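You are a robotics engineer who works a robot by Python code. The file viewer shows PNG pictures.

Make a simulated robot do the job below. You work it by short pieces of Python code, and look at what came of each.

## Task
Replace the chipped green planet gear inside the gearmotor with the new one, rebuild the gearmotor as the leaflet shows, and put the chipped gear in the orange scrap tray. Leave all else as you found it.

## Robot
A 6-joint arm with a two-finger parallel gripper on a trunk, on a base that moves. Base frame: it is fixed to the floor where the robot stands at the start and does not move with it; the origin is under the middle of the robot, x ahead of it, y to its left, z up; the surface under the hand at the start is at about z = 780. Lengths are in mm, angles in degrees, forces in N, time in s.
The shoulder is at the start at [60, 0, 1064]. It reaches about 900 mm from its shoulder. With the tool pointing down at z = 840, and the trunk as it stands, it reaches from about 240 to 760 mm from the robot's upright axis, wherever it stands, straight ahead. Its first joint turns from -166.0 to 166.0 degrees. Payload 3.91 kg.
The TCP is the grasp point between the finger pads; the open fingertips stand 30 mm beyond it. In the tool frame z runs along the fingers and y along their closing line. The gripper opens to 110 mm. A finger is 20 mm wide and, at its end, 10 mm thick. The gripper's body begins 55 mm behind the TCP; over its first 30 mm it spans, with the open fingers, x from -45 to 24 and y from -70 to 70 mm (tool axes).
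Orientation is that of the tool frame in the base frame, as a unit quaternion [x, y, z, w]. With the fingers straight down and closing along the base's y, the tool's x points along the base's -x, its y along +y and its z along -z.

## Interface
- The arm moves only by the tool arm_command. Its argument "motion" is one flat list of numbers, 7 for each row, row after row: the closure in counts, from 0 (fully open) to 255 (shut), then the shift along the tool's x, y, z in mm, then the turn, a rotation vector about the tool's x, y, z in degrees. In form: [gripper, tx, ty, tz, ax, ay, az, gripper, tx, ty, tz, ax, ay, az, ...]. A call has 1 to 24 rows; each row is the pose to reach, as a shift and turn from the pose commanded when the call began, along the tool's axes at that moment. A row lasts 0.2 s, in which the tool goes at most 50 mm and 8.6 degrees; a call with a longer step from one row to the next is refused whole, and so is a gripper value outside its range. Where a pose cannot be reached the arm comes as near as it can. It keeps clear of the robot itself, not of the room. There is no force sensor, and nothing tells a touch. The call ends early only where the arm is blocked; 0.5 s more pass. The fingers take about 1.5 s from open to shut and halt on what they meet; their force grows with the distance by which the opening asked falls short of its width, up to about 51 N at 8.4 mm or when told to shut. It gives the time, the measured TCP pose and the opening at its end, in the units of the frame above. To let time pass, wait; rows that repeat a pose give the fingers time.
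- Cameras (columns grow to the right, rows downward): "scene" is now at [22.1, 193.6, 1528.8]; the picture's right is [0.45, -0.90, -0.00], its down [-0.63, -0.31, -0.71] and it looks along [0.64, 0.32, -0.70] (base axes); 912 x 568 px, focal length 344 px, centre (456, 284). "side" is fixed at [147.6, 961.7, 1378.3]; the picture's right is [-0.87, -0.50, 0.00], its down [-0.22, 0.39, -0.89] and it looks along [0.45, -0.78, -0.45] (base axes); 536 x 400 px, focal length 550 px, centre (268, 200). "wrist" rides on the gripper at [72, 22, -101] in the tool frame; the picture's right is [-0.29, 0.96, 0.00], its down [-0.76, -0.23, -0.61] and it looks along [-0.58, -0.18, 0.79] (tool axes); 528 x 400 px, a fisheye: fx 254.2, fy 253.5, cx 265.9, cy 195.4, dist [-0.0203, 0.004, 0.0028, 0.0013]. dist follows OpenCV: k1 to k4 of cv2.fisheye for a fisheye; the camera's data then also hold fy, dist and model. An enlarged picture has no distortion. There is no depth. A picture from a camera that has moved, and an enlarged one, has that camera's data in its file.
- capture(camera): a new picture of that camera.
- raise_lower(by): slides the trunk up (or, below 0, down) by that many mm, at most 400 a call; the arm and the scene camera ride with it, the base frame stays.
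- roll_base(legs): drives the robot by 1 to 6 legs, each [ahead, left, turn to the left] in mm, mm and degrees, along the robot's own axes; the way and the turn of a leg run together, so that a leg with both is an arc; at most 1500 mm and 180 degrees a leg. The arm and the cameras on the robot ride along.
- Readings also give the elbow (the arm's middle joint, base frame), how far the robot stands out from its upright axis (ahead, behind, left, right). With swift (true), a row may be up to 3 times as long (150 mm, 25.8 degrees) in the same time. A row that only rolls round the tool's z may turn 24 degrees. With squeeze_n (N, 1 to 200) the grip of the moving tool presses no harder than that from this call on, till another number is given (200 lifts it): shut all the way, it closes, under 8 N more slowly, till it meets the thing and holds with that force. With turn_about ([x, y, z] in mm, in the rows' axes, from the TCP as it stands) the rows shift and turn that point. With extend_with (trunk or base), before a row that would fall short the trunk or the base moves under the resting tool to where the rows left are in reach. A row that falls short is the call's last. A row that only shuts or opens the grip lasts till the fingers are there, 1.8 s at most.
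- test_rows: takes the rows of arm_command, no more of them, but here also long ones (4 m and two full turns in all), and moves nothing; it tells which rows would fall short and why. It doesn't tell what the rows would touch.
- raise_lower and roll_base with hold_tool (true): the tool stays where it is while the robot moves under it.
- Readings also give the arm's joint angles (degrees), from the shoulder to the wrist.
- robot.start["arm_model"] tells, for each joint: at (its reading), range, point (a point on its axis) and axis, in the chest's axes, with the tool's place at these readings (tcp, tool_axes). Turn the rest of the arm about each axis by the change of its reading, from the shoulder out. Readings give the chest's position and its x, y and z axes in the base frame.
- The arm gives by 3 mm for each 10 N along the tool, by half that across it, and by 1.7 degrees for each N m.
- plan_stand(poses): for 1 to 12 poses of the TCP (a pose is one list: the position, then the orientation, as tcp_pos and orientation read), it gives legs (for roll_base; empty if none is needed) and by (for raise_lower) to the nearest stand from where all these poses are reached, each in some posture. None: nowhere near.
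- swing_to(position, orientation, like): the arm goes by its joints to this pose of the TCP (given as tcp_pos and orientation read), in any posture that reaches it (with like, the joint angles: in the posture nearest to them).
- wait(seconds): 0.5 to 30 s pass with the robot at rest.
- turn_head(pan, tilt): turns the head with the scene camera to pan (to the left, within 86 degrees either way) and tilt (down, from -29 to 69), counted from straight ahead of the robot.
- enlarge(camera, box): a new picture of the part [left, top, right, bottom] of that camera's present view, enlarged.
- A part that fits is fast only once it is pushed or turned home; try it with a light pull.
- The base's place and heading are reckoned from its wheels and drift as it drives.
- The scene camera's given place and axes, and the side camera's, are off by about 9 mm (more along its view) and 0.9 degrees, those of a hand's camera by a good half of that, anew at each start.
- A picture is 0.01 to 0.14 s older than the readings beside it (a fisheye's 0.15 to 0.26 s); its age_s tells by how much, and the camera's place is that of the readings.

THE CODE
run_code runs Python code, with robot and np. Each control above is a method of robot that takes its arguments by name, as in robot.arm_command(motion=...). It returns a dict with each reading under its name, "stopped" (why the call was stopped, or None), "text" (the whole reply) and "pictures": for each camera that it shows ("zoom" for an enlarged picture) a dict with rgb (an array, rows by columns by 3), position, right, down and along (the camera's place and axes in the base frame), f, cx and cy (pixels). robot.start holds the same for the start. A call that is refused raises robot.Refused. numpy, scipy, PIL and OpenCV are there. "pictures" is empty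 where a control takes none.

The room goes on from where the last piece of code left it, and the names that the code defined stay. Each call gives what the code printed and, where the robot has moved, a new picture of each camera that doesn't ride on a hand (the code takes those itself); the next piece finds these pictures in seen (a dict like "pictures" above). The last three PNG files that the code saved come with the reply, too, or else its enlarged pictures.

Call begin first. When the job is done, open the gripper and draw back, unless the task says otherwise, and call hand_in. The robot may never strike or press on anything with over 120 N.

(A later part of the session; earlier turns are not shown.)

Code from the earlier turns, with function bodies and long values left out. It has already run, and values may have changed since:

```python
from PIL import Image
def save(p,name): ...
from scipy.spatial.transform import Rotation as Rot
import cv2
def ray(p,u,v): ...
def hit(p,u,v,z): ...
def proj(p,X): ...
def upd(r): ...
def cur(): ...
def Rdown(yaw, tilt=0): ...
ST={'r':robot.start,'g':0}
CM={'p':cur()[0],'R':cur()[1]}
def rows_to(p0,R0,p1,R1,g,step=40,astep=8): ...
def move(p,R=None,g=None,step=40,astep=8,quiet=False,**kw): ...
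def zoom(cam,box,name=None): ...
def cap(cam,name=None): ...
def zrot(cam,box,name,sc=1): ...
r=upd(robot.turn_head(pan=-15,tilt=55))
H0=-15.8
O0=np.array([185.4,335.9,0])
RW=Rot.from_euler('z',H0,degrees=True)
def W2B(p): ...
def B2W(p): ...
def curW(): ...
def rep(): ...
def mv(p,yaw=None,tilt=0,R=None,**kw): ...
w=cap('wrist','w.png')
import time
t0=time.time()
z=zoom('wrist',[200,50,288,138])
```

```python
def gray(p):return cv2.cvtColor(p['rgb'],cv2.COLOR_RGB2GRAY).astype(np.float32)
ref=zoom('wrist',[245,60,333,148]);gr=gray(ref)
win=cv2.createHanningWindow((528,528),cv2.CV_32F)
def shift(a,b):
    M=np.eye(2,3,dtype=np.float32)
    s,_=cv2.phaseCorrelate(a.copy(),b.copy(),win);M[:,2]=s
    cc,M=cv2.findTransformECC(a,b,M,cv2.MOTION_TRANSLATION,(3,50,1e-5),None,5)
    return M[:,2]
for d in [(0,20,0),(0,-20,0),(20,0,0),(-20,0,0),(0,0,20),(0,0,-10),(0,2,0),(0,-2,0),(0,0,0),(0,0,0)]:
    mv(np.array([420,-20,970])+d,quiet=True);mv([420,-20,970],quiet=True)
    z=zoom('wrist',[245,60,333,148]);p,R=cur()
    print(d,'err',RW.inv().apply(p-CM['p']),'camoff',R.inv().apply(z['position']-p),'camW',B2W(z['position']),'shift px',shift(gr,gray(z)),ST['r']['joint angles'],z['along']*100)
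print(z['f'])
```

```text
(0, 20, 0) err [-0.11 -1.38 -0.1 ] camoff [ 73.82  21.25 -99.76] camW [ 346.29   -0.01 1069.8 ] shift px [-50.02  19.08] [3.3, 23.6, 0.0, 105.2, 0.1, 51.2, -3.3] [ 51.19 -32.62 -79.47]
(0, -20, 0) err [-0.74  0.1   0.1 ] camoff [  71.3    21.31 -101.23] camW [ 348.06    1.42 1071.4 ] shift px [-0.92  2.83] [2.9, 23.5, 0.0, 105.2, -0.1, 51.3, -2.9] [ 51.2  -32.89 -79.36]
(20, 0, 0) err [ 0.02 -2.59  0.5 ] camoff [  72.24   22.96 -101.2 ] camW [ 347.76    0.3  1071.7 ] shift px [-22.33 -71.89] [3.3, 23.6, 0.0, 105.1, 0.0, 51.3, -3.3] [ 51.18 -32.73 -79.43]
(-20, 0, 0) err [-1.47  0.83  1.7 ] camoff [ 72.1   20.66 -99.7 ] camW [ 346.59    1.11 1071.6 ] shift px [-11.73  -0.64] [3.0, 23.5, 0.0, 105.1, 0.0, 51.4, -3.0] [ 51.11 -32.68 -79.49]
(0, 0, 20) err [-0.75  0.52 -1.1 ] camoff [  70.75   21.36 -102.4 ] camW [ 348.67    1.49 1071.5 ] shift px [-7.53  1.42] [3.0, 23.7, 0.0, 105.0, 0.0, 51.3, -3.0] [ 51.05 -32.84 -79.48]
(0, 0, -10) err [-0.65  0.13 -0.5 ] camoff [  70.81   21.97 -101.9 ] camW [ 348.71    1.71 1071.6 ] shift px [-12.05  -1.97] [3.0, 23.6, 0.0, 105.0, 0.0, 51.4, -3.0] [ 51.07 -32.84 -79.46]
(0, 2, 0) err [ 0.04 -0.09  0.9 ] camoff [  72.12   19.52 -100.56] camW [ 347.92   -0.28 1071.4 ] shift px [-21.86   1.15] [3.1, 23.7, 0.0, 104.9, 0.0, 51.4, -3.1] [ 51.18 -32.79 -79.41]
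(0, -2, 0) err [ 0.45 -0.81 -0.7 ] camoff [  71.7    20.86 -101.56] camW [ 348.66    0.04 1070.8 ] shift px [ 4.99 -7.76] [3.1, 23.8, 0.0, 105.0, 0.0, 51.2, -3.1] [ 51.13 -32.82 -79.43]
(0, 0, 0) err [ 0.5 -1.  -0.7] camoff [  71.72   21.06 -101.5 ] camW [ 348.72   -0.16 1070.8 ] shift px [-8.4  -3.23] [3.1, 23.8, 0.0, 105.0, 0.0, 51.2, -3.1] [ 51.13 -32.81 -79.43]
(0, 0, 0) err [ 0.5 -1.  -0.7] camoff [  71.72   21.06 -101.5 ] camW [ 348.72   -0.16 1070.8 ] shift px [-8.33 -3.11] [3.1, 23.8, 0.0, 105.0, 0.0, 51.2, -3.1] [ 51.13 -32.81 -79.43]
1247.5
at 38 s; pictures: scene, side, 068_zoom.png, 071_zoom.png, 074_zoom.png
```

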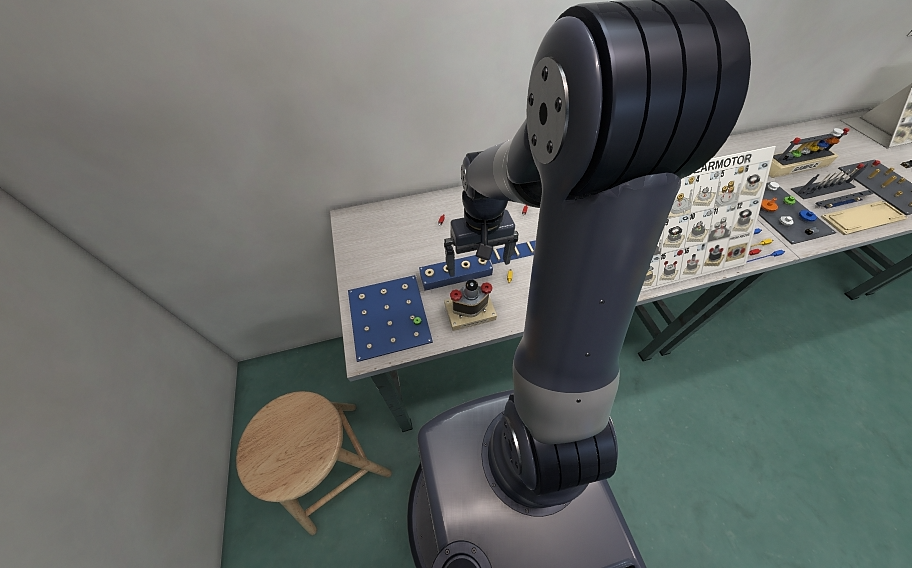

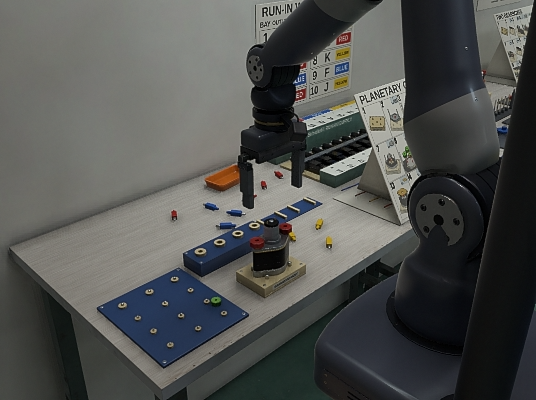

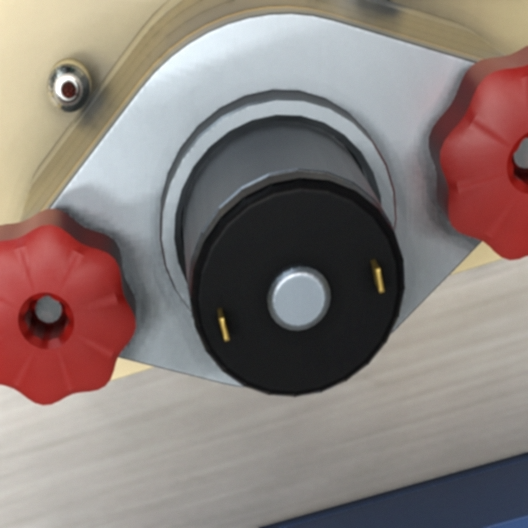

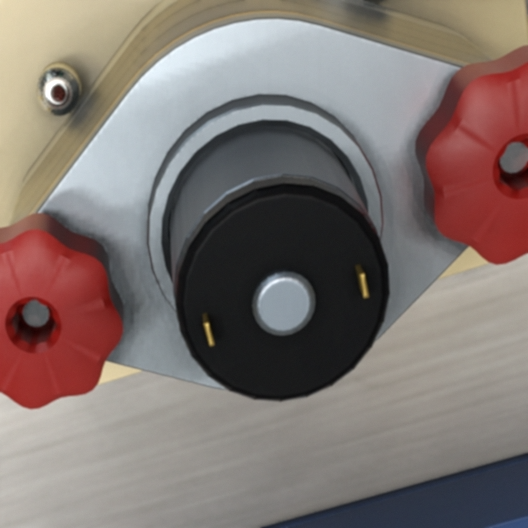

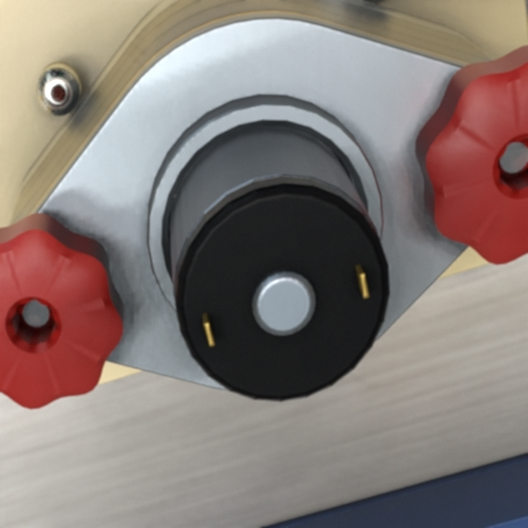

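```python
upd(robot.wait(seconds=1))
ref=zoom('wrist',[245,60,333,148]);gr=gray(ref)
for d in [(0,20,0),(0,-20,0),(20,0,0),(-20,0,0),(0,0,20),(0,0,-10),(0,2,0),(0,-2,0),(0,20,0),(0,-20,0)]:
    mv(np.array([420,-20,970])+d,quiet=True);mv([420,-20,970],quiet=True);upd(robot.wait(seconds=1))
    z=zoom('wrist',[245,60,333,148]);p,R=cur()
    print(d,'err',RW.inv().apply(p-CM['p']),'camoff',R.inv().apply(z['position']-p),'camW',B2W(z['position']),'shift px',shift(gr,gray(z)),ST['r']['joint angles'],z['along']*100)
save(z,'a.png')
```

```text
(0, 20, 0) err [ 0.58  0.58 -0.6 ] camoff [  72.82   20.15 -101.06] camW [ 347.9     0.55 1070.6 ] shift px [-6.02  3.64] [3.0, 23.7, 0.0, 105.0, 0.0, 51.3, -3.0] [ 51.14 -32.69 -79.47]
(0, -20, 0) err [ 0.64 -0.02  0.3 ] camoff [  72.34   20.29 -101.46] camW [ 348.44    0.08 1071.9 ] shift px [-1.65  1.  ] [3.1, 23.8, 0.0, 105.0, 0.0, 51.2, -3.1] [ 51.18 -32.76 -79.42]
(20, 0, 0) err [-0.33  0.12 -1.3 ] camoff [  72.41   20.89 -102.86] camW [ 347.4     0.82 1071.7 ] shift px [ 0.5  10.28] [3.1, 23.6, 0.0, 105.2, 0.0, 51.2, -3.1] [ 51.21 -32.76 -79.39]
(-20, 0, 0) err [ 1.3  -0.15  0.4 ] camoff [  74.18   21.02 -101.  ] camW [ 347.29    0.48 1071.6 ] shift px [-1.59  3.14] [3.1, 23.6, 0.0, 105.0, 0.0, 51.4, -3.1] [ 51.28 -32.62 -79.41]
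(0, 0, 20) err [-0.13 -2.43 -0.2 ] camoff [  73.23   21.67 -101.46] camW [ 346.82   -0.8  1071.4 ] shift px [9.55 1.5 ] [3.3, 23.7, 0.0, 105.1, 0.0, 51.3, -3.3] [ 51.12 -32.86 -79.42]
(0, 0, -10) err [-0.37 -0.83  0.1 ] camoff [  71.52   21.63 -100.2 ] camW [ 348.31    0.56 1070.5 ] shift px [4.41 4.16] [3.2, 23.7, 0.0, 105.1, 0.0, 51.2, -3.2] [ 51.16 -32.83 -79.4 ]
(0, 2, 0) err [-0.36  0.21 -1.3 ] camoff [  71.43   21.09 -101.53] camW [ 348.56    1.15 1070.5 ] shift px [-0.06  3.83] [3.1, 23.7, 0.0, 105.1, 0.0, 51.2, -3.1] [ 51.16 -32.83 -79.4 ]
(0, -2, 0) err [-1.25  0.06 -0.2 ] camoff [  70.49   19.33 -101.77] camW [ 348.44   -0.65 1071.7 ] shift px [0.08 2.87] [3.1, 23.7, 0.0, 105.0, 0.0, 51.3, -3.1] [ 51.24 -32.78 -79.37]
(0, 20, 0) err [0.15 0.98 1.2 ] camoff [  73.34   19.87 -100.86] camW [ 346.99    0.81 1072.2 ] shift px [-2.82  8.76] [3.0, 23.5, 0.0, 105.1, 0.0, 51.4, -3.0] [ 51.12 -32.76 -79.45]
(0, -20, 0) err [-1.53 -0.43  0.3 ] camoff [  71.8    21.04 -100.26] camW [ 346.85    0.56 1070.7 ] shift px [3.62 8.99] [3.2, 23.5, 0.0, 105.2, 0.0, 51.3, -3.2] [ 51.13 -32.78 -79.44]
at 61 s; pictures: scene, side, a.png
```

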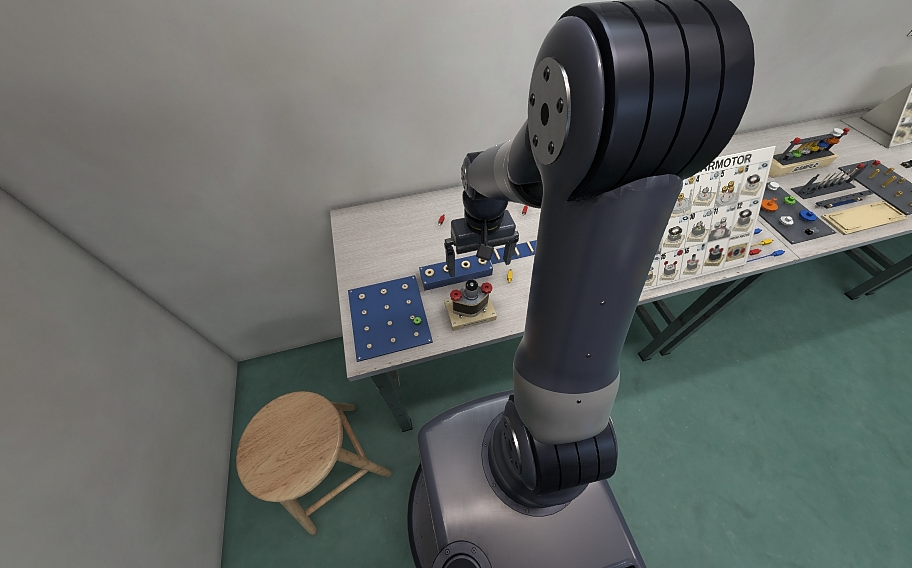

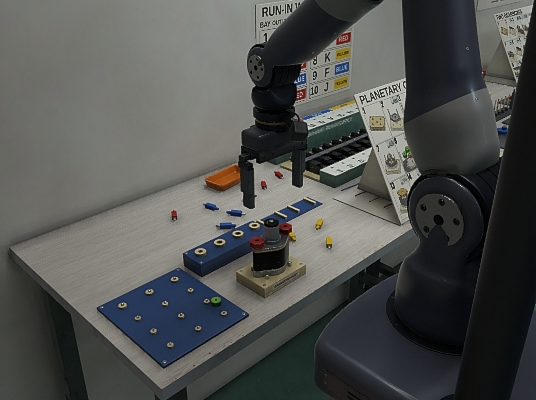

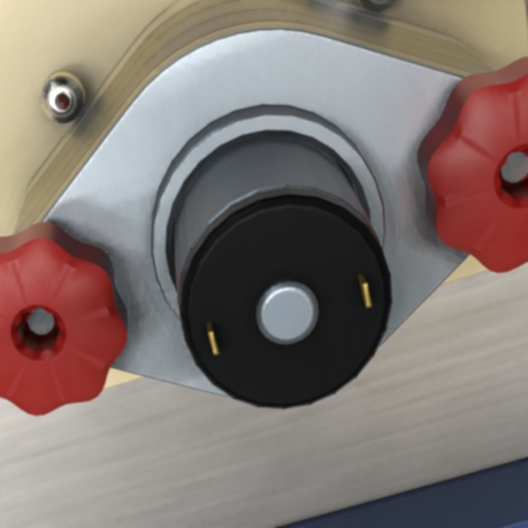

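```python
ref=zoom('wrist',[245,60,333,148]);gr=gray(ref)
P=np.array([420,-20,970.])
for d in [(0,.3,0)]*6+[(0,-.3,0)]*4+[(0,-1,0)]*3+[(0,1,0)]*3:
    P+=d;mv(P,quiet=True);upd(robot.wait(seconds=0.6))
    z=zoom('wrist',[245,60,333,148]);p,R=cur()
    print(P-[420,-20,970],'err',RW.inv().apply(p-CM['p']),'camW',B2W(z['position']),'shift px',shift(gr,gray(z)),ST['r']['joint angles'])
save(z,'a.png')
```

```text
[0.  0.3 0. ] err [-1.53 -0.73  0.3 ] camW [ 346.82    0.66 1070.8 ] shift px [-0.03  0.02] [3.2, 23.5, 0.0, 105.2, 0.0, 51.3, -3.2]
[0.  0.6 0. ] err [-0.37  0.75  0.4 ] camW [ 347.95    1.81 1071.4 ] shift px [-10.23  -1.49] [2.9, 23.7, 0.0, 105.1, 0.0, 51.3, -2.9]
[0.  0.9 0. ] err [-0.37  0.45  0.5 ] camW [ 347.95    1.81 1071.4 ] shift px [-10.13  -1.51] [2.9, 23.7, 0.0, 105.1, 0.0, 51.3, -2.9]
[0.  1.2 0. ] err [-0.41 -0.79  0.3 ] camW [ 346.47    2.64 1070.8 ] shift px [-13.65   3.97] [2.8, 23.6, 0.0, 105.2, 0.0, 51.2, -2.8]
[0.  1.5 0. ] err [-1.15  0.78 -0.6 ] camW [ 348.53    2.7  1069.6 ] shift px [-17.34   0.19] [2.8, 23.6, 0.0, 105.1, 0.0, 51.3, -2.8]
[0.  1.8 0. ] err [-0.5   0.76  0.1 ] camW [ 346.83    4.3  1071.7 ] shift px [-20.99   4.52] [2.7, 23.5, 0.0, 105.2, 0.0, 51.4, -2.7]
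[0.  1.5 0. ] err [-0.28  0.29  0.3 ] camW [ 347.23    2.54 1071.4 ] shift px [-17.2   2.3] [2.8, 23.6, 0.0, 105.1, 0.0, 51.3, -2.8]
[0.  1.2 0. ] err [-0.52  0.32  1.3 ] camW [ 348.18    2.5  1072.  ] shift px [-13.77  -1.81] [2.9, 23.5, 0.0, 105.1, 0.0, 51.5, -2.9]
[0.  0.9 0. ] err [-1.4  -0.67  1.6 ] camW [ 346.24    2.36 1072.4 ] shift px [-10.12   3.32] [2.9, 23.5, 0.0, 105.2, 0.0, 51.4, -2.9]
[0.  0.6 0. ] err [-0.61 -0.98  0.2 ] camW [ 347.24    2.13 1070.4 ] shift px [-6.38  1.07] [3.0, 23.5, 0.0, 105.2, 0.0, 51.3, -3.0]
[ 0.  -0.4  0. ] err [-0.29  0.01 -0.6 ] camW [ 347.48    0.53 1070.6 ] shift px [-2.75 -1.1 ] [3.1, 23.6, 0.0, 105.2, 0.0, 51.3, -3.1]
[ 0.  -1.4  0. ] err [0.3  0.03 0.4 ] camW [ 346.16    0.06 1072.1 ] shift px [ 0.61 -5.13] [3.2, 23.6, 0.0, 105.1, 0.0, 51.4, -3.2]
[ 0.  -2.4  0. ] err [-0.42  0.62  0.9 ] camW [ 348.07   -1.17 1072.  ] shift px [11.45 -7.21] [3.4, 23.6, 0.0, 105.1, 0.0, 51.3, -3.4]
[ 0.  -1.4  0. ] err [-0.36 -0.57  0.3 ] camW [ 347.61   -0.26 1071.6 ] shift px [ 8.15 -9.37] [3.4, 23.7, 0.0, 105.0, 0.0, 51.3, -3.4]
[ 0.  -0.4  0. ] err [-0.24 -0.18  0.3 ] camW [ 348.3     0.97 1071.3 ] shift px [-2.57 -5.31] [3.1, 23.6, 0.0, 105.0, 0.0, 51.4, -3.1]
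[0.  0.6 0. ] err [-0.24 -1.18  0.3 ] camW [ 348.3     0.97 1071.3 ] shift px [-2.45 -5.16] [3.1, 23.6, 0.0, 105.0, 0.0, 51.4, -3.1]
at 77 s; pictures: scene, side, a.png
```

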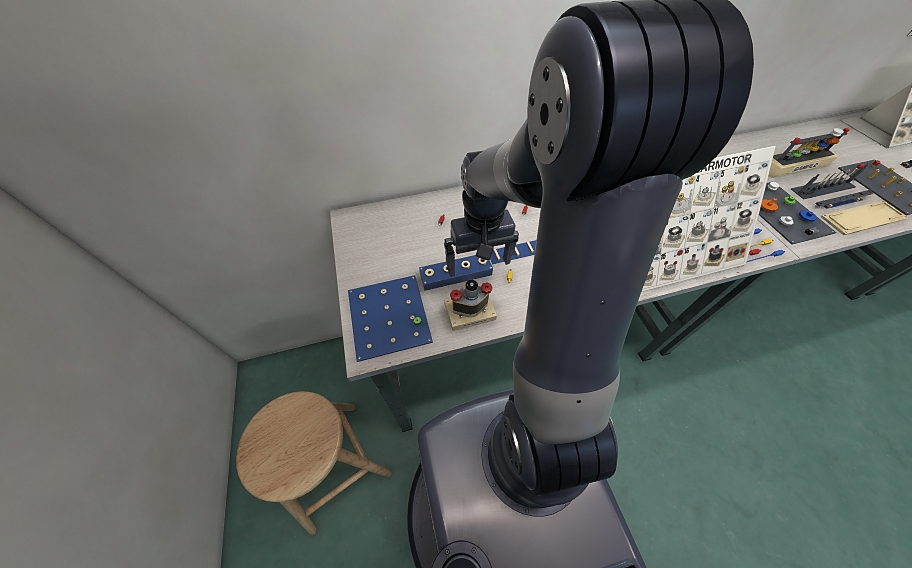

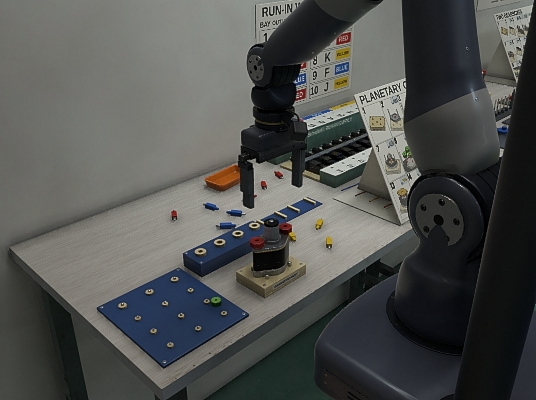

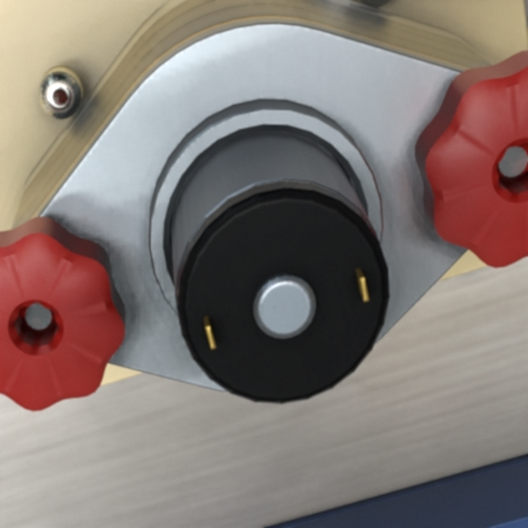

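```python
import pickle
def state():
    r=ST['r'];p,R=curW()
    return dict(p=p,R=R,cp=B2W(CM['p']),cR=RW.inv()*CM['R'],J=list(r['joint angles']),w=r['gripper_width'],t=r['time'],ch=r['chest position'])
def settle(t=0.7):upd(robot.wait(seconds=t))
TILES=[[90,0,266,176],[266,0,442,176],[90,110,266,286],[266,110,442,286]]
def view(tiles=TILES,wait=0.7):
    if wait:settle(wait)
    s=state();s['z']=[zoom('wrist',b) for b in tiles];return s
VIEWS=[]
poses=[([420,-20,970],0,0),([420,40,960],0,0),([470,-20,960],0,0),([440,100,930],0,0),([480,150,900],0,0),([440,60,970],40,0),([420,20,970],90,0),([460,120,930],90,0),([460,60,970],135,0),([440,40,970],-40,0),([430,40,960],-90,0),([470,140,920],-90,0),([470,60,970],-135,0)]
for p,y,t in poses:
    if abs(y-ST.get('y',0))>100: mv(p,0,quiet=True)
    mv(p,y,t);ST['y']=y
    VIEWS.append(view())
def mont(ims,name,cols=2,rot=True,sc=1):
    ims=[np.ascontiguousarray(i[::-1,::-1]) if rot else i for i in ims]
    h=max(i.shape[0] for i in ims);w=max(i.shape[1] for i in ims)
    rows=(len(ims)+cols-1)//cols;M=np.zeros((rows*h,cols*w,3),np.uint8)
    for k,i in enumerate(ims):M[k//cols*h:k//cols*h+i.shape[0],k%cols*w:k%cols*w+i.shape[1]]=i
    if sc!=1:M=cv2.resize(M,None,fx=sc,fy=sc,interpolation=cv2.INTER_AREA if sc<1 else cv2.INTER_CUBIC)
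    Image.fromarray(M).save(name)
mont([z['rgb'] for z in VIEWS[3]['z']][::-1],'a.png')
mont([z['rgb'] for z in VIEWS[6]['z']][::-1],'b.png')
```

```text
t 77.7 tcpW [419.76 -20.58 970.3 ] err [-0.24 -0.58  0.3 ] rot err [-0.03  0.23  0.17] w 110.0 J [3.1, 23.6, 0.0, 105.0, 0.0, 51.4, -3.1] chz 1063.0
t 79.3 tcpW [421.14  38.83 959.1 ] err [ 1.14 -1.17 -0.9 ] rot err [-0.13  0.1   0.06] w 110.0 J [-6.3, 25.3, 0.0, 105.0, -0.2, 49.8, 6.4] chz 1063.0
t 80.8 tcpW [471.36 -19.29 960.4 ] err [1.36 0.71 0.4 ] rot err [0.1  0.13 0.06] w 110.0 J [2.7, 31.0, 0.0, 95.7, 0.1, 53.4, -2.8] chz 1063.0
t 82.8 tcpW [439.22 100.9  929.4 ] err [-0.78  0.9  -0.6 ] rot err [-0.02  0.11  0.06] w 110.0 J [-14.9, 32.5, 0.0, 100.6, -0.1, 47.0, 15.0] chz 1063.0
t 84.4 tcpW [481.53 150.08 900.7 ] err [1.53 0.08 0.7 ] rot err [-0.13  0.1   0.06] w 110.0 J [-19.5, 42.0, 0.0, 90.4, 0.0, 47.7, 19.6] chz 1063.0
t 86.9 tcpW [440.14  59.07 969.8 ] err [ 0.14 -0.93 -0.2 ] rot err [ 0.    0.   -0.07] w 110.0 J [-9.0, 26.7, 0.0, 100.5, 0.1, 52.9, -30.9] chz 1063.0
t 89.4 tcpW [420.9   20.58 970.7 ] err [0.9  0.58 0.7 ] rot err [0.05 0.25 0.27] w 110.0 J [-3.2, 23.8, 0.0, 104.8, 0.2, 51.6, -87.1] chz 1063.0
t 91.2 tcpW [458.13 120.39 931.1 ] err [-1.87  0.39  1.1 ] rot err [-0.04  0.32 -0.05] w 110.0 J [-16.7, 35.2, 0.0, 95.8, 0.2, 49.2, -73.4] chz 1063.0
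t 93.7 tcpW [459.24  59.91 968.5 ] err [-0.76 -0.09 -1.5 ] rot err [0.   0.   0.13] w 110.0 J [-8.6, 29.2, 0.0, 96.8, 0.1, 54.1, -126.5] chz 1063.0
t 99.6 tcpW [439.84  40.7  970.7 ] err [-0.16  0.7   0.7 ] rot err [0.14 0.09 0.01] w 110.0 J [-6.1, 26.4, 0.0, 100.9, 0.2, 52.9, 46.0] chz 1063.0
t 102.1 tcpW [429.07  40.56 959.3 ] err [-0.93  0.56 -0.7 ] rot err [0.16 0.02 0.11] w 110.0 J [-6.3, 26.3, 0.0, 103.5, 0.0, 50.1, 96.3] chz 1063.0
t 103.8 tcpW [470.36 139.23 922.5 ] err [ 0.36 -0.77  2.5 ] rot err [-0.16 -0.02 -0.05] w 110.0 J [-18.9, 37.9, 0.0, 92.6, -0.2, 49.7, 109.0] chz 1063.1
t 106.1 tcpW [469.15  60.53 971.4 ] err [-0.85  0.53  1.4 ] rot err [ 0.35  0.08 -0.02] w 110.0 J [-8.2, 30.2, 0.0, 94.7, 0.5, 55.1, 143.0] chz 1063.0
at 107 s; pictures: scene, side, a.png, b.png
```

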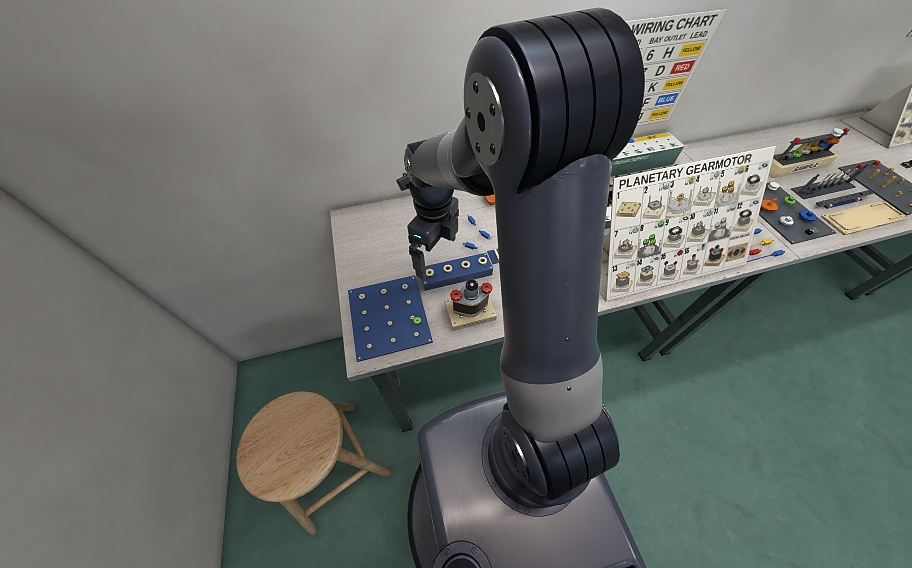

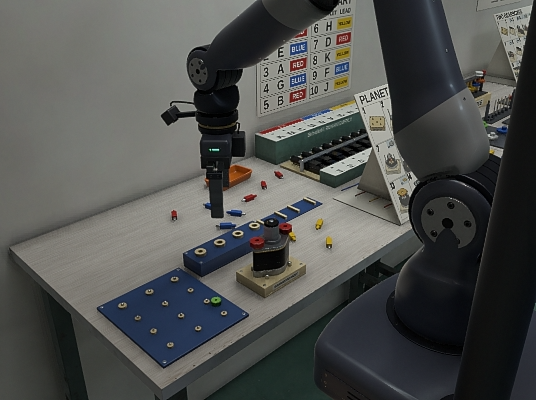

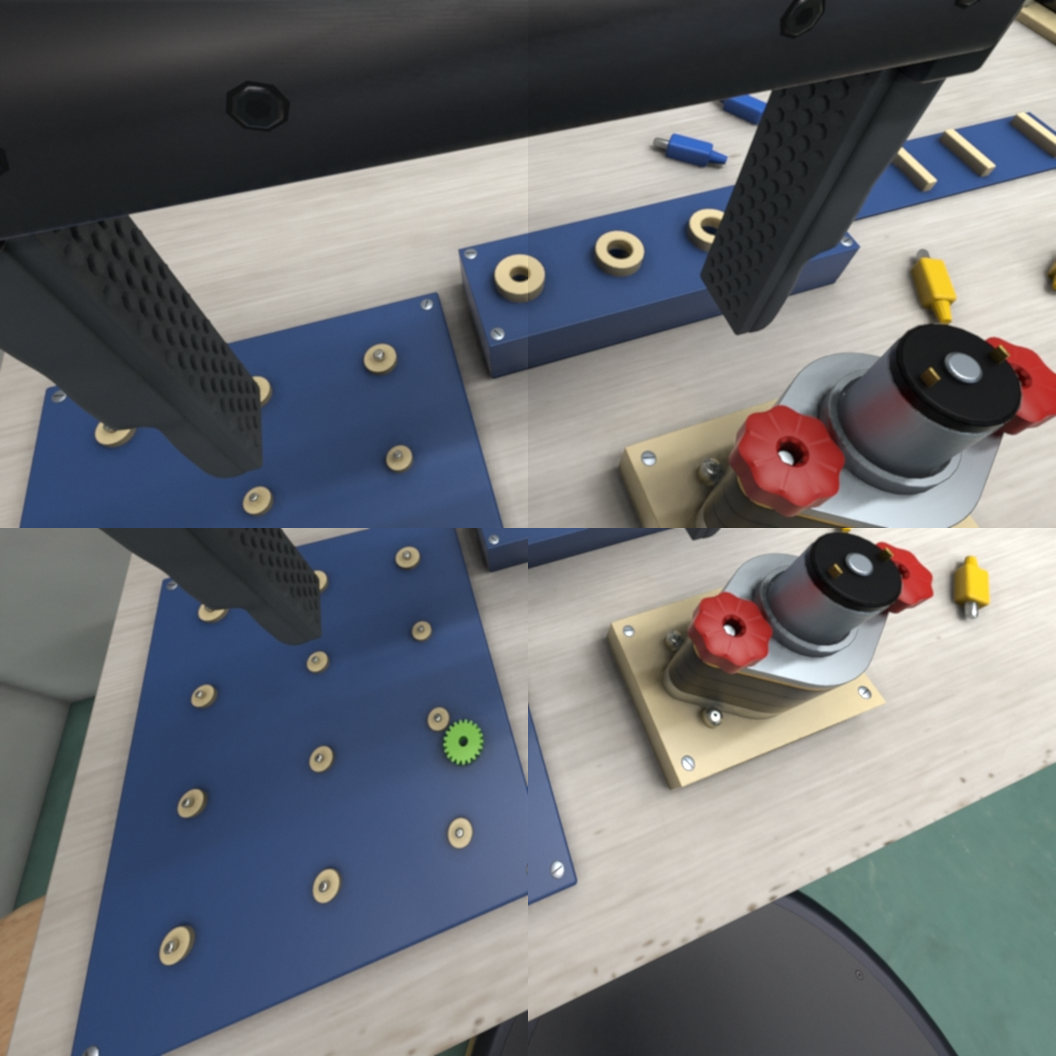

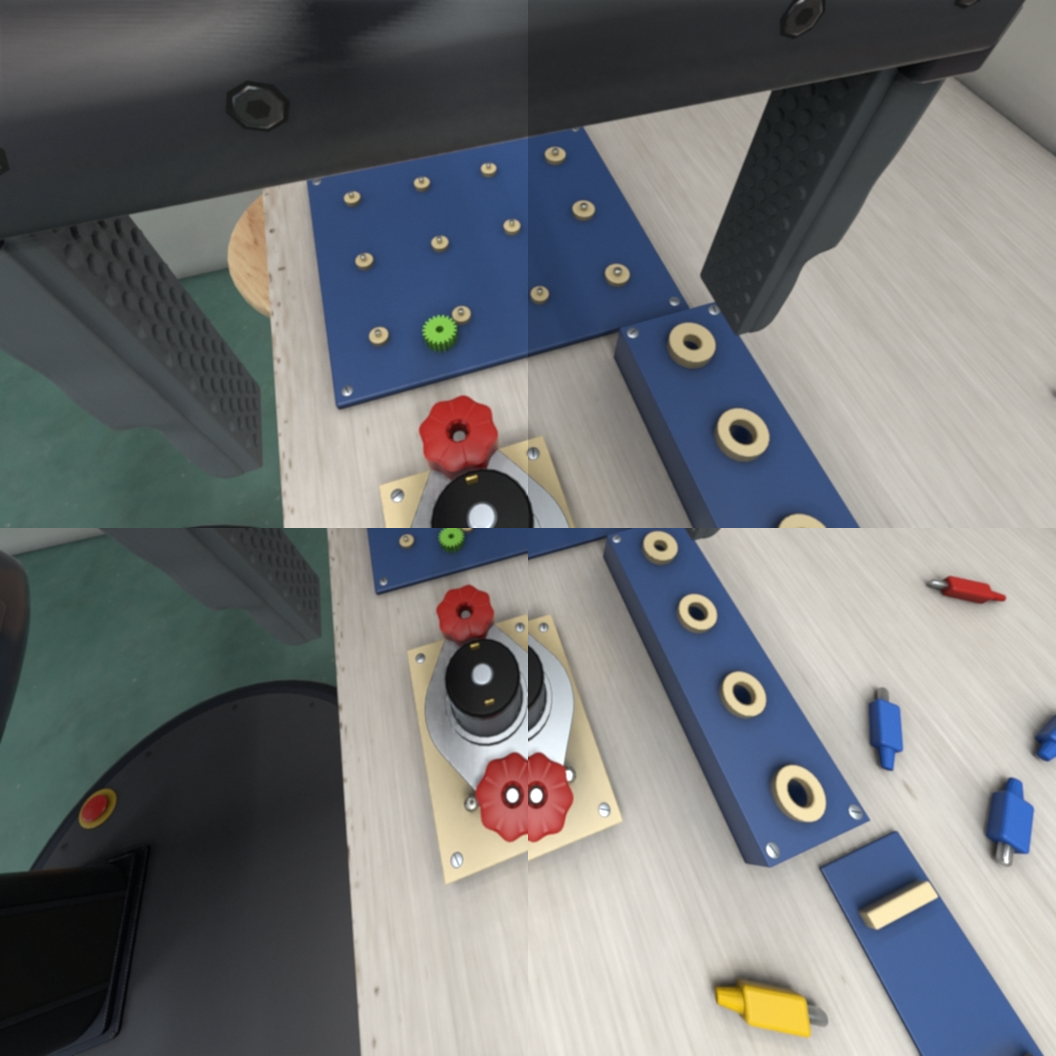

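```python
def camW(z):
    Rc=Rot.from_matrix(np.array([z['right'],z['down'],z['along']]).T);return RW.inv()*Rc,B2W(z['position'])
# nominal hand-eye
Rs=[];ts=[]
for s in VIEWS:
    Rc,tc=camW(s['z'][0]);Rs.append((s['R'].inv()*Rc).as_quat());ts.append(s['R'].inv().apply(tc-s['p']))
RHE0=Rot.from_quat(Rs).mean();THE0=np.mean(ts,0);print(RHE0.as_matrix(),THE0,np.std(ts,0),np.std((Rot.from_quat(Rs)*RHE0.inv()).as_rotvec(degrees=True),0))
def sample(s,X,pose):
    Rc,tc=pose;sh=X.shape[:-1];Y=Rc.inv().apply(X.reshape(-1,3)-tc).reshape(*sh,3)
    x=Y[...,0]/np.maximum(Y[...,2],1e-3);y=Y[...,1]/np.maximum(Y[...,2],1e-3)
    out=np.zeros((*sh,3),np.uint8);best=np.zeros(sh)
    for z in s['z']:
        u=(z['cx']+z['f']*x).astype(np.float32);v=(z['cy']+z['f']*y).astype(np.float32);h,w=z['rgb'].shape[:2]
        ok=(u>1)&(v>1)&(u<w-2)&(v<h-2)&(z['f']>best)&(Y[...,2]>0)
        if not ok.any():continue
        im=cv2.remap(z['rgb'],u-PXO,v-PXO,cv2.INTER_CUBIC);ok&=im.max(-1)>0
        out[ok]=im[ok];best[ok]=z['f']
    return out
PXO=0.5
def grid(c,half,ppm):
    if np.isscalar(half):half=(half,half)
    nu=int(2*half[0]*ppm)+1;nv=int(2*half[1]*ppm)+1
    uu=c[0]+half[0]-np.arange(nu)/ppm;vv=c[1]+half[1]-np.arange(nv)/ppm
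    U,V=np.meshgrid(uu,vv,indexing='ij');return np.stack([U,V,np.full_like(U,c[2])],-1)
def ortho(s,c,half,ppm,pose=None,lines=0):
    if pose is None:pose=s.get('pose') or camW(s['z'][0])
    X=grid(c,half,ppm);im=sample(s,X,pose)
    if lines:
        im=im.copy();h,w=im.shape[:2];u0=X[0,0,0];v0=X[0,0,1]
        for u in np.arange(np.ceil(X[-1,0,0]/lines)*lines,u0,lines):
            r=int(round((u0-u)*ppm));im[r,::4]=(255,0,255);cv2.putText(im,'%g'%u,(2,r-2),0,0.4,(255,0,255))
        for v in np.arange(np.ceil(X[0,-1,1]/lines)*lines,v0,lines):
            r=int(round((v0-v)*ppm));im[::4,r]=(255,0,255);cv2.putText(im,'%g'%v,(r+2,12),0,0.4,(255,0,255))
    return im
Image.fromarray(ortho(VIEWS[0],[470,50,783],(150,260),2.2,lines=50)).save('a.png')
Image.fromarray(ortho(VIEWS[6],[470,50,783],(150,260),2.2,lines=50)).save('b.png')
Image.fromarray(ortho(VIEWS[12],[470,50,783],(150,260),2.2,lines=50)).save('c.png')
```

```text
[[-0.29 -0.76 -0.58]
 [ 0.96 -0.23 -0.18]
 [ 0.   -0.61  0.79]] [  72.06   21.19 -101.03] [0.78 1.03 0.84] [0.1  0.09 0.05]
at 107 s; pictures: a.png, b.png, c.png
```

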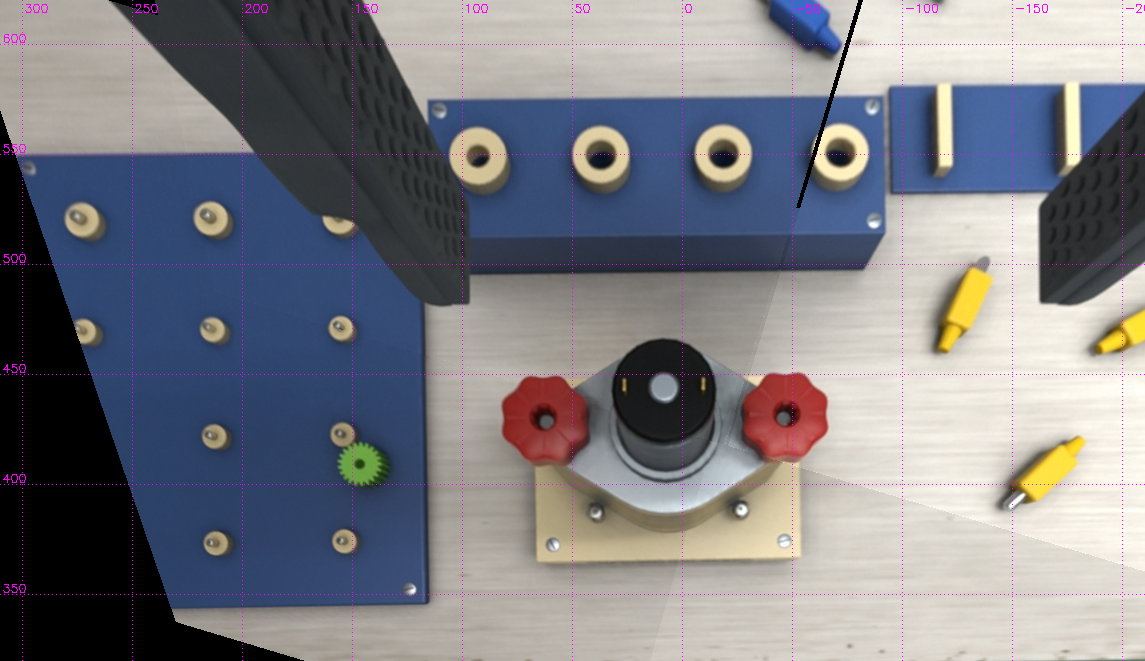

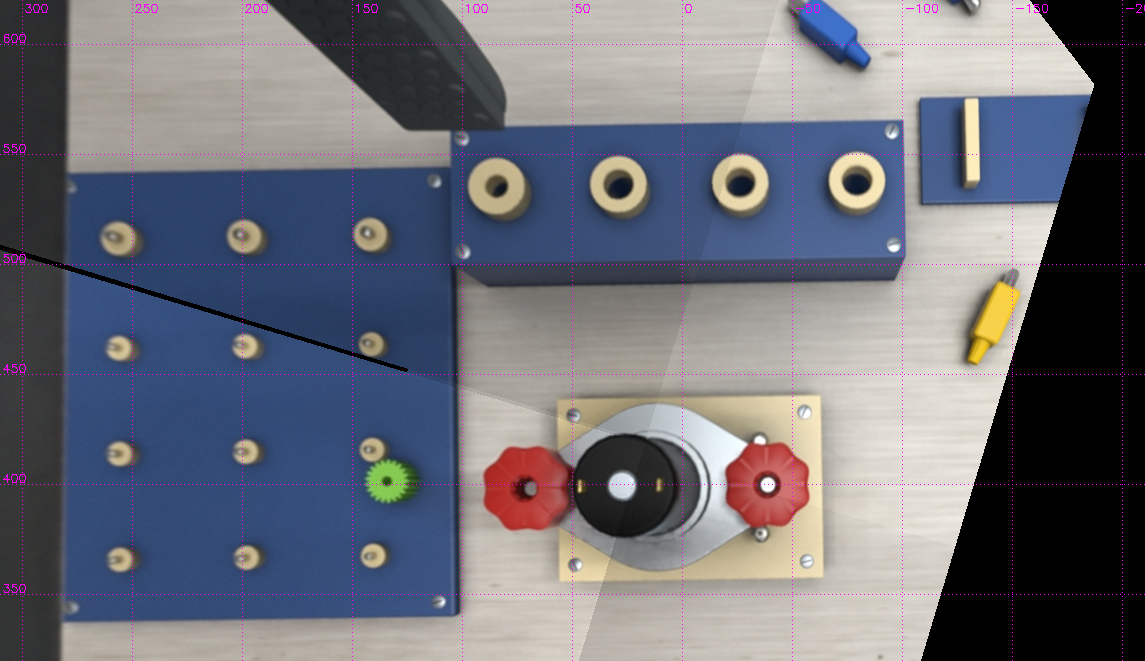

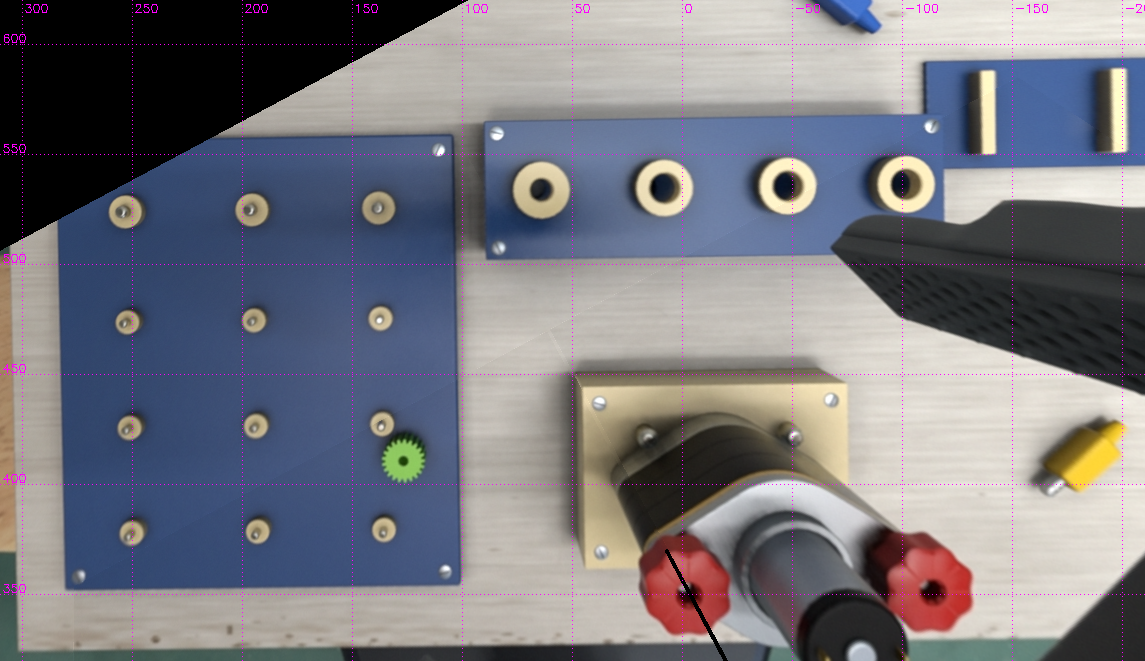

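```python
from scipy.optimize import least_squares
from scipy import ndimage as ndi
man={0:dict(m0=(410,589),m2=(29,168),n0=(552,544),n1=(784,540),b2=(439,110),b3=(872,106),b1=(874,220),p00=(345,541),p01=(217,544),p10=(343,434),p11=(216,437),p20=(342,328),p21=(215,330),p31=(213,219),p32=(85,221)),
6:dict(m0=(439,601),m1=(71,607),m3=(434,181),m2=(70,187),n0=(575,564),n1=(807,561),n2=(573,415),n3=(804,412),b0=(463,252),b1=(894,245),b2=(462,138),b3=(892,131),p00=(374,556),p01=(248,558),p02=(122,559),p10=(373,450),p11=(247,452),p12=(121,454),p20=(372,344),p21=(247,346),p22=(121,348),p30=(371,235),p31=(246,237),p32=(121,239)),
12:dict(m0=(445,571),m1=(79,576),m3=(439,150),n0=(601,552),n2=(599,403),n3=(831,400),b0=(499,247),b2=(497,133),b3=(931,126),p00=(384,529),p01=(258,531),p02=(133,533),p10=(382,424),p11=(256,426),p12=(130,428),p20=(380,318),p21=(254,320),p22=(128,322),p30=(378,208),p31=(252,210),p32=(126,212))}
def dirc(pose,X):
    d=pose[0].inv().apply(np.array(X,float)-pose[1]);return d/np.linalg.norm(d,axis=-1,keepdims=True)
for s in VIEWS:s['obs']={}
for k,m in man.items():
    for n,(c,r_) in m.items():VIEWS[k]['obs'][n]=dirc(camW(VIEWS[k]['z'][0]),[620-r_/2.2,310-c/2.2,783])
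LM={n:np.array([620-r_/2.2+4,310-c/2.2,dict(m=783,p=786,n=800,b=810)[n[0]]]) for n,(c,r_) in man[6].items()}
HE={'R':RHE0,'t':THE0.copy()}
def toolprior(s):
    # fuse reading, camera reading and command
    Rc,tc=camW(s['z'][0]);R2=Rc*RHE0.inv();R=Rot.from_quat([s['R'].as_quat(),R2.as_quat(),s['cR'].as_quat()]).mean()
    p2=tc-R.apply(THE0)
    return R,(s['p']+p2+s['cp'])/3
def BA(views,fixlm=False,verbose=True):
    names=sorted({n for s in views for n in s['obs']});ix={n:i for i,n in enumerate(names)};nv=len(views)
    pri=[toolprior(s) for s in views]
    ob=[(np.array([ix[n] for n in s['obs']]),np.array(list(s['obs'].values()))) for s in views]
    L0=np.array([LM[n] for n in names])
    def unpack(x):
        Rh=Rot.from_rotvec(x[:3],degrees=True)*RHE0;th=THE0+x[3:6];d=x[6:6+6*nv].reshape(nv,6);L=L0+x[6+6*nv:].reshape(-1,3)
        ps=[]
        for (R,p),e in zip(pri,d):
            Rt=Rot.from_rotvec(e[:3],degrees=True)*R;ps.append((Rt*Rh,p+e[3:]+Rt.apply(th)))
        return Rh,th,d,L,ps
    def f(x):
        Rh,th,d,L,ps=unpack(x);res=[x[:3]/1.,x[3:6]/6,(d[:,:3]/0.07).ravel(),(d[:,3:]/0.4).ravel(),(L-L0).ravel()/50]
        for (i,o),pose in zip(ob,ps):res.append(((dirc(pose,L[i])-o)/SIG).ravel())
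        return np.concatenate(res)
    sol=least_squares(f,np.zeros(6+6*nv+3*len(names)),loss='soft_l1',f_scale=2,x_scale='jac')
    Rh,th,d,L,ps=unpack(sol.x);HE['R']=Rh;HE['t']=th
    for n in names:LM[n]=L[ix[n]]
    for s,pose,(i,o) in zip(views,ps,ob):s['pose']=pose;s['res']=np.linalg.norm(dirc(pose,L[i])-o,axis=1)*1000
    C=np.linalg.inv(sol.jac.T@sol.jac)
    if verbose:print('HE',sol.x[:6],'sd',np.sqrt(np.diag(C))[:6],'pose dev',d.std(0),'res mrad',np.median(np.concatenate([s['res'] for s in views])))
    return sol
SIG=0.002
BA([VIEWS[k] for k in man])
def priorpose(s):
    R,p=toolprior(s);return R*HE['R'],p+R.apply(HE['t'])
def detect(s,n,pose,half=None,ppm=8,dbg=None):
    X=LM[n];rad=3.3 if n[0] in 'mnb' else (7.5 if n[:2]=='p3' else 5.6)
    half=half or rad+4
    im=ortho(s,X,half,ppm,pose=pose).astype(float)
    if (im.max(-1)==0).mean()>0.05:return None
    R_,G_,B_=im[...,0],im[...,1],im[...,2]
    if n[0]=='n':
        q=(B_+1)/(R_+1);m=q>0.86
    else:
        q=R_;bg=np.median(np.r_[q[0],q[-1],q[:,0],q[:,-1]]);m=(q>bg+32)&(R_>0.75*G_)
    m=ndi.binary_fill_holes(ndi.binary_closing(m,iterations=4))
    lab,k=ndi.label(m)
    best=None
    for j in range(1,k+1):
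        mm=(lab==j).astype(np.uint8)
        if mm[0].any() or mm[-1].any() or mm[:,0].any() or mm[:,-1].any():continue
        hull=cv2.convexHull(np.argwhere(mm)[:,::-1].astype(np.int32));Mo=cv2.moments(hull)
        a=Mo['m00']/ppm**2/(np.pi*rad*rad)
        if 0.65<a<1.6 and mm.sum()/Mo['m00']>0.9:best=(Mo['m10']/Mo['m00'],Mo['m01']/Mo['m00'],a,hull)
    if best is None:return None
    if dbg is not None:
        o=im.astype(np.uint8).copy();cv2.polylines(o,[best[3]],True,(255,0,0),1);dbg.append(cv2.resize(o,(70,70),interpolation=cv2.INTER_AREA))
    return dirc(pose,[X[0]+half-best[1]/ppm,X[1]+half-best[0]/ppm,X[2]])
def detect_all(s,pose,names=None,dbg=None,extra=4):
    s['obs']={}
    for n in (names or LM):
        rad=3.3 if n[0] in 'mnb' else (7.5 if n[:2]=='p3' else 5.6)
        o=detect(s,n,pose,half=rad+extra,dbg=dbg)
        if o is not None:s['obs'][n]=o
for s in VIEWS:detect_all(s,priorpose(s),extra=6)
print([len(s['obs']) for s in VIEWS])
SIG=0.0008;BA([s for s in VIEWS if len(s['obs'])>2])
dbg=[]
for s in VIEWS:detect_all(s,s.get('pose') or priorpose(s),dbg=dbg,extra=3)
print([len(s['obs']) for s in VIEWS])
BA(VIEWS)
for n in sorted(LM):print(n,LM[n])
mont(dbg,'a.png',cols=16,rot=False)
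```

```text
HE [ 0.46 -0.13 -0.09 -4.93 -6.2   3.01] sd [0.12 0.16 0.46 1.17 0.96 5.39] pose dev [0.   0.   0.02 0.04 0.07 0.04] res mrad 0.38904209994368855
[11, 16, 12, 16, 15, 16, 19, 14, 12, 10, 9, 15, 16]
HE [ 0.44 -0.04 -0.05 -4.72 -5.88  0.75] sd [0.05 0.05 0.13 0.31 0.29 5.23] pose dev [0.05 0.02 0.05 0.22 0.25 0.25] res mrad 0.31421422459582743
[12, 17, 13, 16, 18, 19, 20, 17, 13, 12, 8, 16, 20]
HE [ 0.48 -0.11 -0.07 -4.26 -5.75  0.4 ] sd [0.04 0.05 0.13 0.29 0.28 5.19] pose dev [0.12 0.02 0.04 0.22 0.28 0.37] res mrad 0.2864593896084248
b0 [502.36  87.96 815.84]
b1 [505.05 -85.81 816.38]
b2 [548.41  88.75 815.89]
b3 [550.21 -84.48 818.04]
m0 [356.91 110.43 791.43]
m1 [354.16 272.69 791.65]
m2 [567.75 310.27 753.84]
m3 [550.45 112.82 792.  ]
n0 [375.07  44.83 807.63]
n1 [376.68 -51.14 808.11]
n2 [437.13  45.84 807.61]
n3 [438.42 -49.95 808.54]
p00 [377.54 136.99 795.92]
p01 [376.58 192.01 795.77]
p02 [375.58 247.09 795.46]
p10 [423.57 137.78 795.79]
p11 [422.63 192.79 795.82]
p12 [421.64 247.97 795.49]
p20 [469.57 138.5  795.86]
p21 [468.66 193.59 795.58]
p22 [467.73 248.77 795.33]
p30 [517.67 139.34 795.84]
p31 [516.76 194.37 795.56]
p32 [515.81 249.53 795.19]
at 107 s; pictures: a.png
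```

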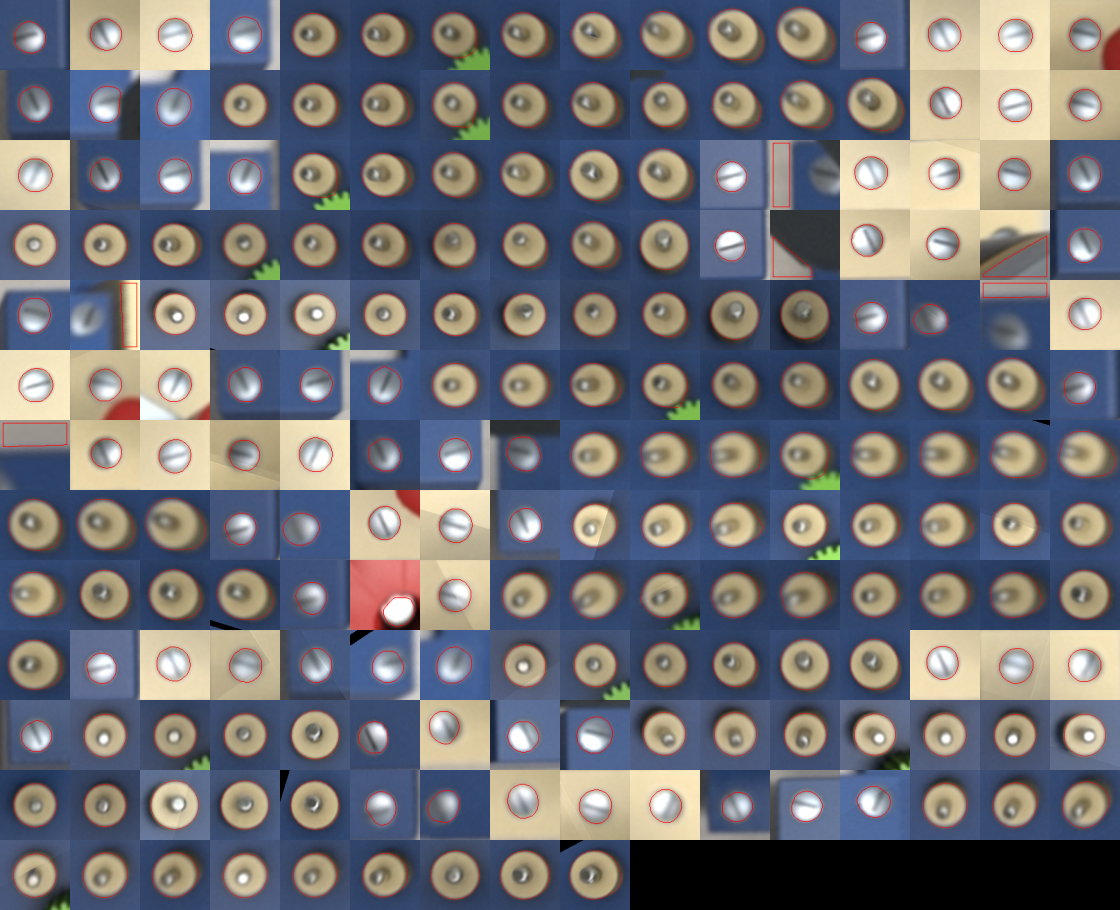

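```python
def Rt(yaw,ty=0,tx=0):return Rdown(yaw)*Rot.from_euler('y',ty,degrees=True)*Rot.from_euler('x',tx,degrees=True)
mv([460,80,970],0,quiet=True)
poses=[([460,100,970],0,25,0),([480,100,970],0,-25,0),([460,90,975],0,0,25),([460,60,980],0,0,-25),([460,100,970],60,20,0),([460,120,970],60,-20,0),([460,100,970],-60,20,0),([470,100,970],-60,-20,0),([470,130,930],0,0,0),([420,0,960],0,0,0),([440,-10,960],20,0,0),([470,-30,950],-20,0,0)]
for p,y,a,b in poses:
    mv(p,R=Rt(y,a,b));VIEWS.append(view())
LM['m2']=LM['m1']+LM['m3']-LM['m0']
def clean(s,pose,thr):
    s['obs']={n:o for n,o in s['obs'].items() if np.linalg.norm(dirc(pose,LM[n])-o)*1000<thr}
for s in VIEWS[13:]:detect_all(s,priorpose(s),extra=5)
for s in VIEWS[:13]:clean(s,s['pose'],2)
print([len(s['obs']) for s in VIEWS])
BA([s for s in VIEWS if len(s['obs'])>2])
```

```text
t 111.8 tcpW [460.63 100.52 969.8 ] err [ 0.63  0.52 -0.2 ] rot err [0.25 0.22 0.08] w 110.0 J [-11.6, 42.6, 0.0, 77.7, 5.1, 84.5, 9.9] chz 1063.0
t 114.3 tcpW [480.63  98.9  971.9 ] err [ 0.63 -1.1   1.9 ] rot err [ 0.08  0.17 -0.08] w 110.0 J [-16.7, 24.5, 0.0, 108.1, -16.7, 24.3, 30.6] chz 1063.0
t 116.6 tcpW [459.76  90.4  976.4 ] err [-0.24  0.4   1.4 ] rot err [ 0.12  0.23 -0.26] w 110.0 J [-23.8, 34.6, 0.0, 90.6, -24.6, 67.6, 36.0] chz 1063.0
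t 119.1 tcpW [461.6   59.64 981.7 ] err [ 1.6  -0.36  1.7 ] rot err [0.27 0.34 0.08] w 110.0 J [3.8, 29.8, 0.0, 97.6, 29.9, 58.3, -21.0] chz 1063.0
t 122.2 tcpW [459.96 100.33 970.8 ] err [-0.04  0.33  0.8 ] rot err [-0.14 -0.08  0.21] w 110.0 J [-20.3, 37.6, 0.0, 84.9, -13.3, 73.5, -34.2] chz 1063.0
t 124.4 tcpW [460.04 119.16 970.3 ] err [ 0.04 -0.84  0.3 ] rot err [-0.14  0.29  0.1 ] w 110.0 J [-9.2, 26.4, 0.0, 103.8, 24.4, 39.6, -68.2] chz 1063.0
t 128.7 tcpW [460.17  99.97 969.8 ] err [ 0.17 -0.03 -0.2 ] rot err [ 0.08  0.09 -0.  ] w 110.0 J [-5.2, 34.3, 0.0, 90.7, 20.0, 65.1, 55.2] chz 1063.0
t 131.1 tcpW [469.33  99.55 969.7 ] err [-0.67 -0.45 -0.3 ] rot err [ 0.05  0.22 -0.04] w 110.0 J [-23.1, 30.9, 0.0, 96.6, -25.1, 52.9, 98.5] chz 1063.0
t 133.8 tcpW [471.66 129.52 929.2 ] err [ 1.66 -0.48 -0.8 ] rot err [-0.02  0.11  0.17] w 110.0 J [-17.5, 36.7, 0.0, 93.2, 0.1, 50.0, 17.2] chz 1063.0
t 135.7 tcpW [418.04  -0.18 959.9 ] err [-1.96 -0.18 -0.1 ] rot err [ 0.14 -0.21  0.06] w 110.0 J [0.0, 24.6, 0.0, 106.1, 0.3, 49.2, -0.2] chz 1063.0
t 137.5 tcpW [439.47 -11.99 961.5 ] err [-0.53 -1.99  1.5 ] rot err [-0.07  0.22  0.16] w 110.0 J [1.6, 27.2, 0.0, 101.9, 0.1, 50.9, -21.7] chz 1063.0
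t 139.9 tcpW [469.92 -30.71 950.  ] err [-0.08 -0.71  0.  ] rot err [-0.12 -0.11 -0.2 ] w 110.0 J [4.2, 31.9, 0.0, 96.7, 0.0, 51.3, 16.1] chz 1063.0
[12, 17, 13, 15, 15, 19, 19, 17, 12, 12, 8, 16, 19, 16, 9, 11, 19, 13, 14, 18, 10, 15, 13, 14, 9]
HE [ 0.51 -0.07  0.13 -4.48 -5.3   7.02] sd [0.04 0.04 0.07 0.22 0.2  0.45] pose dev [0.03 0.02 0.04 0.24 0.23 0.26] res mrad 0.25791058290627933
at 141 s; pictures: scene, side, 319_zoom.png, 320_zoom.png, 321_zoom.png
```

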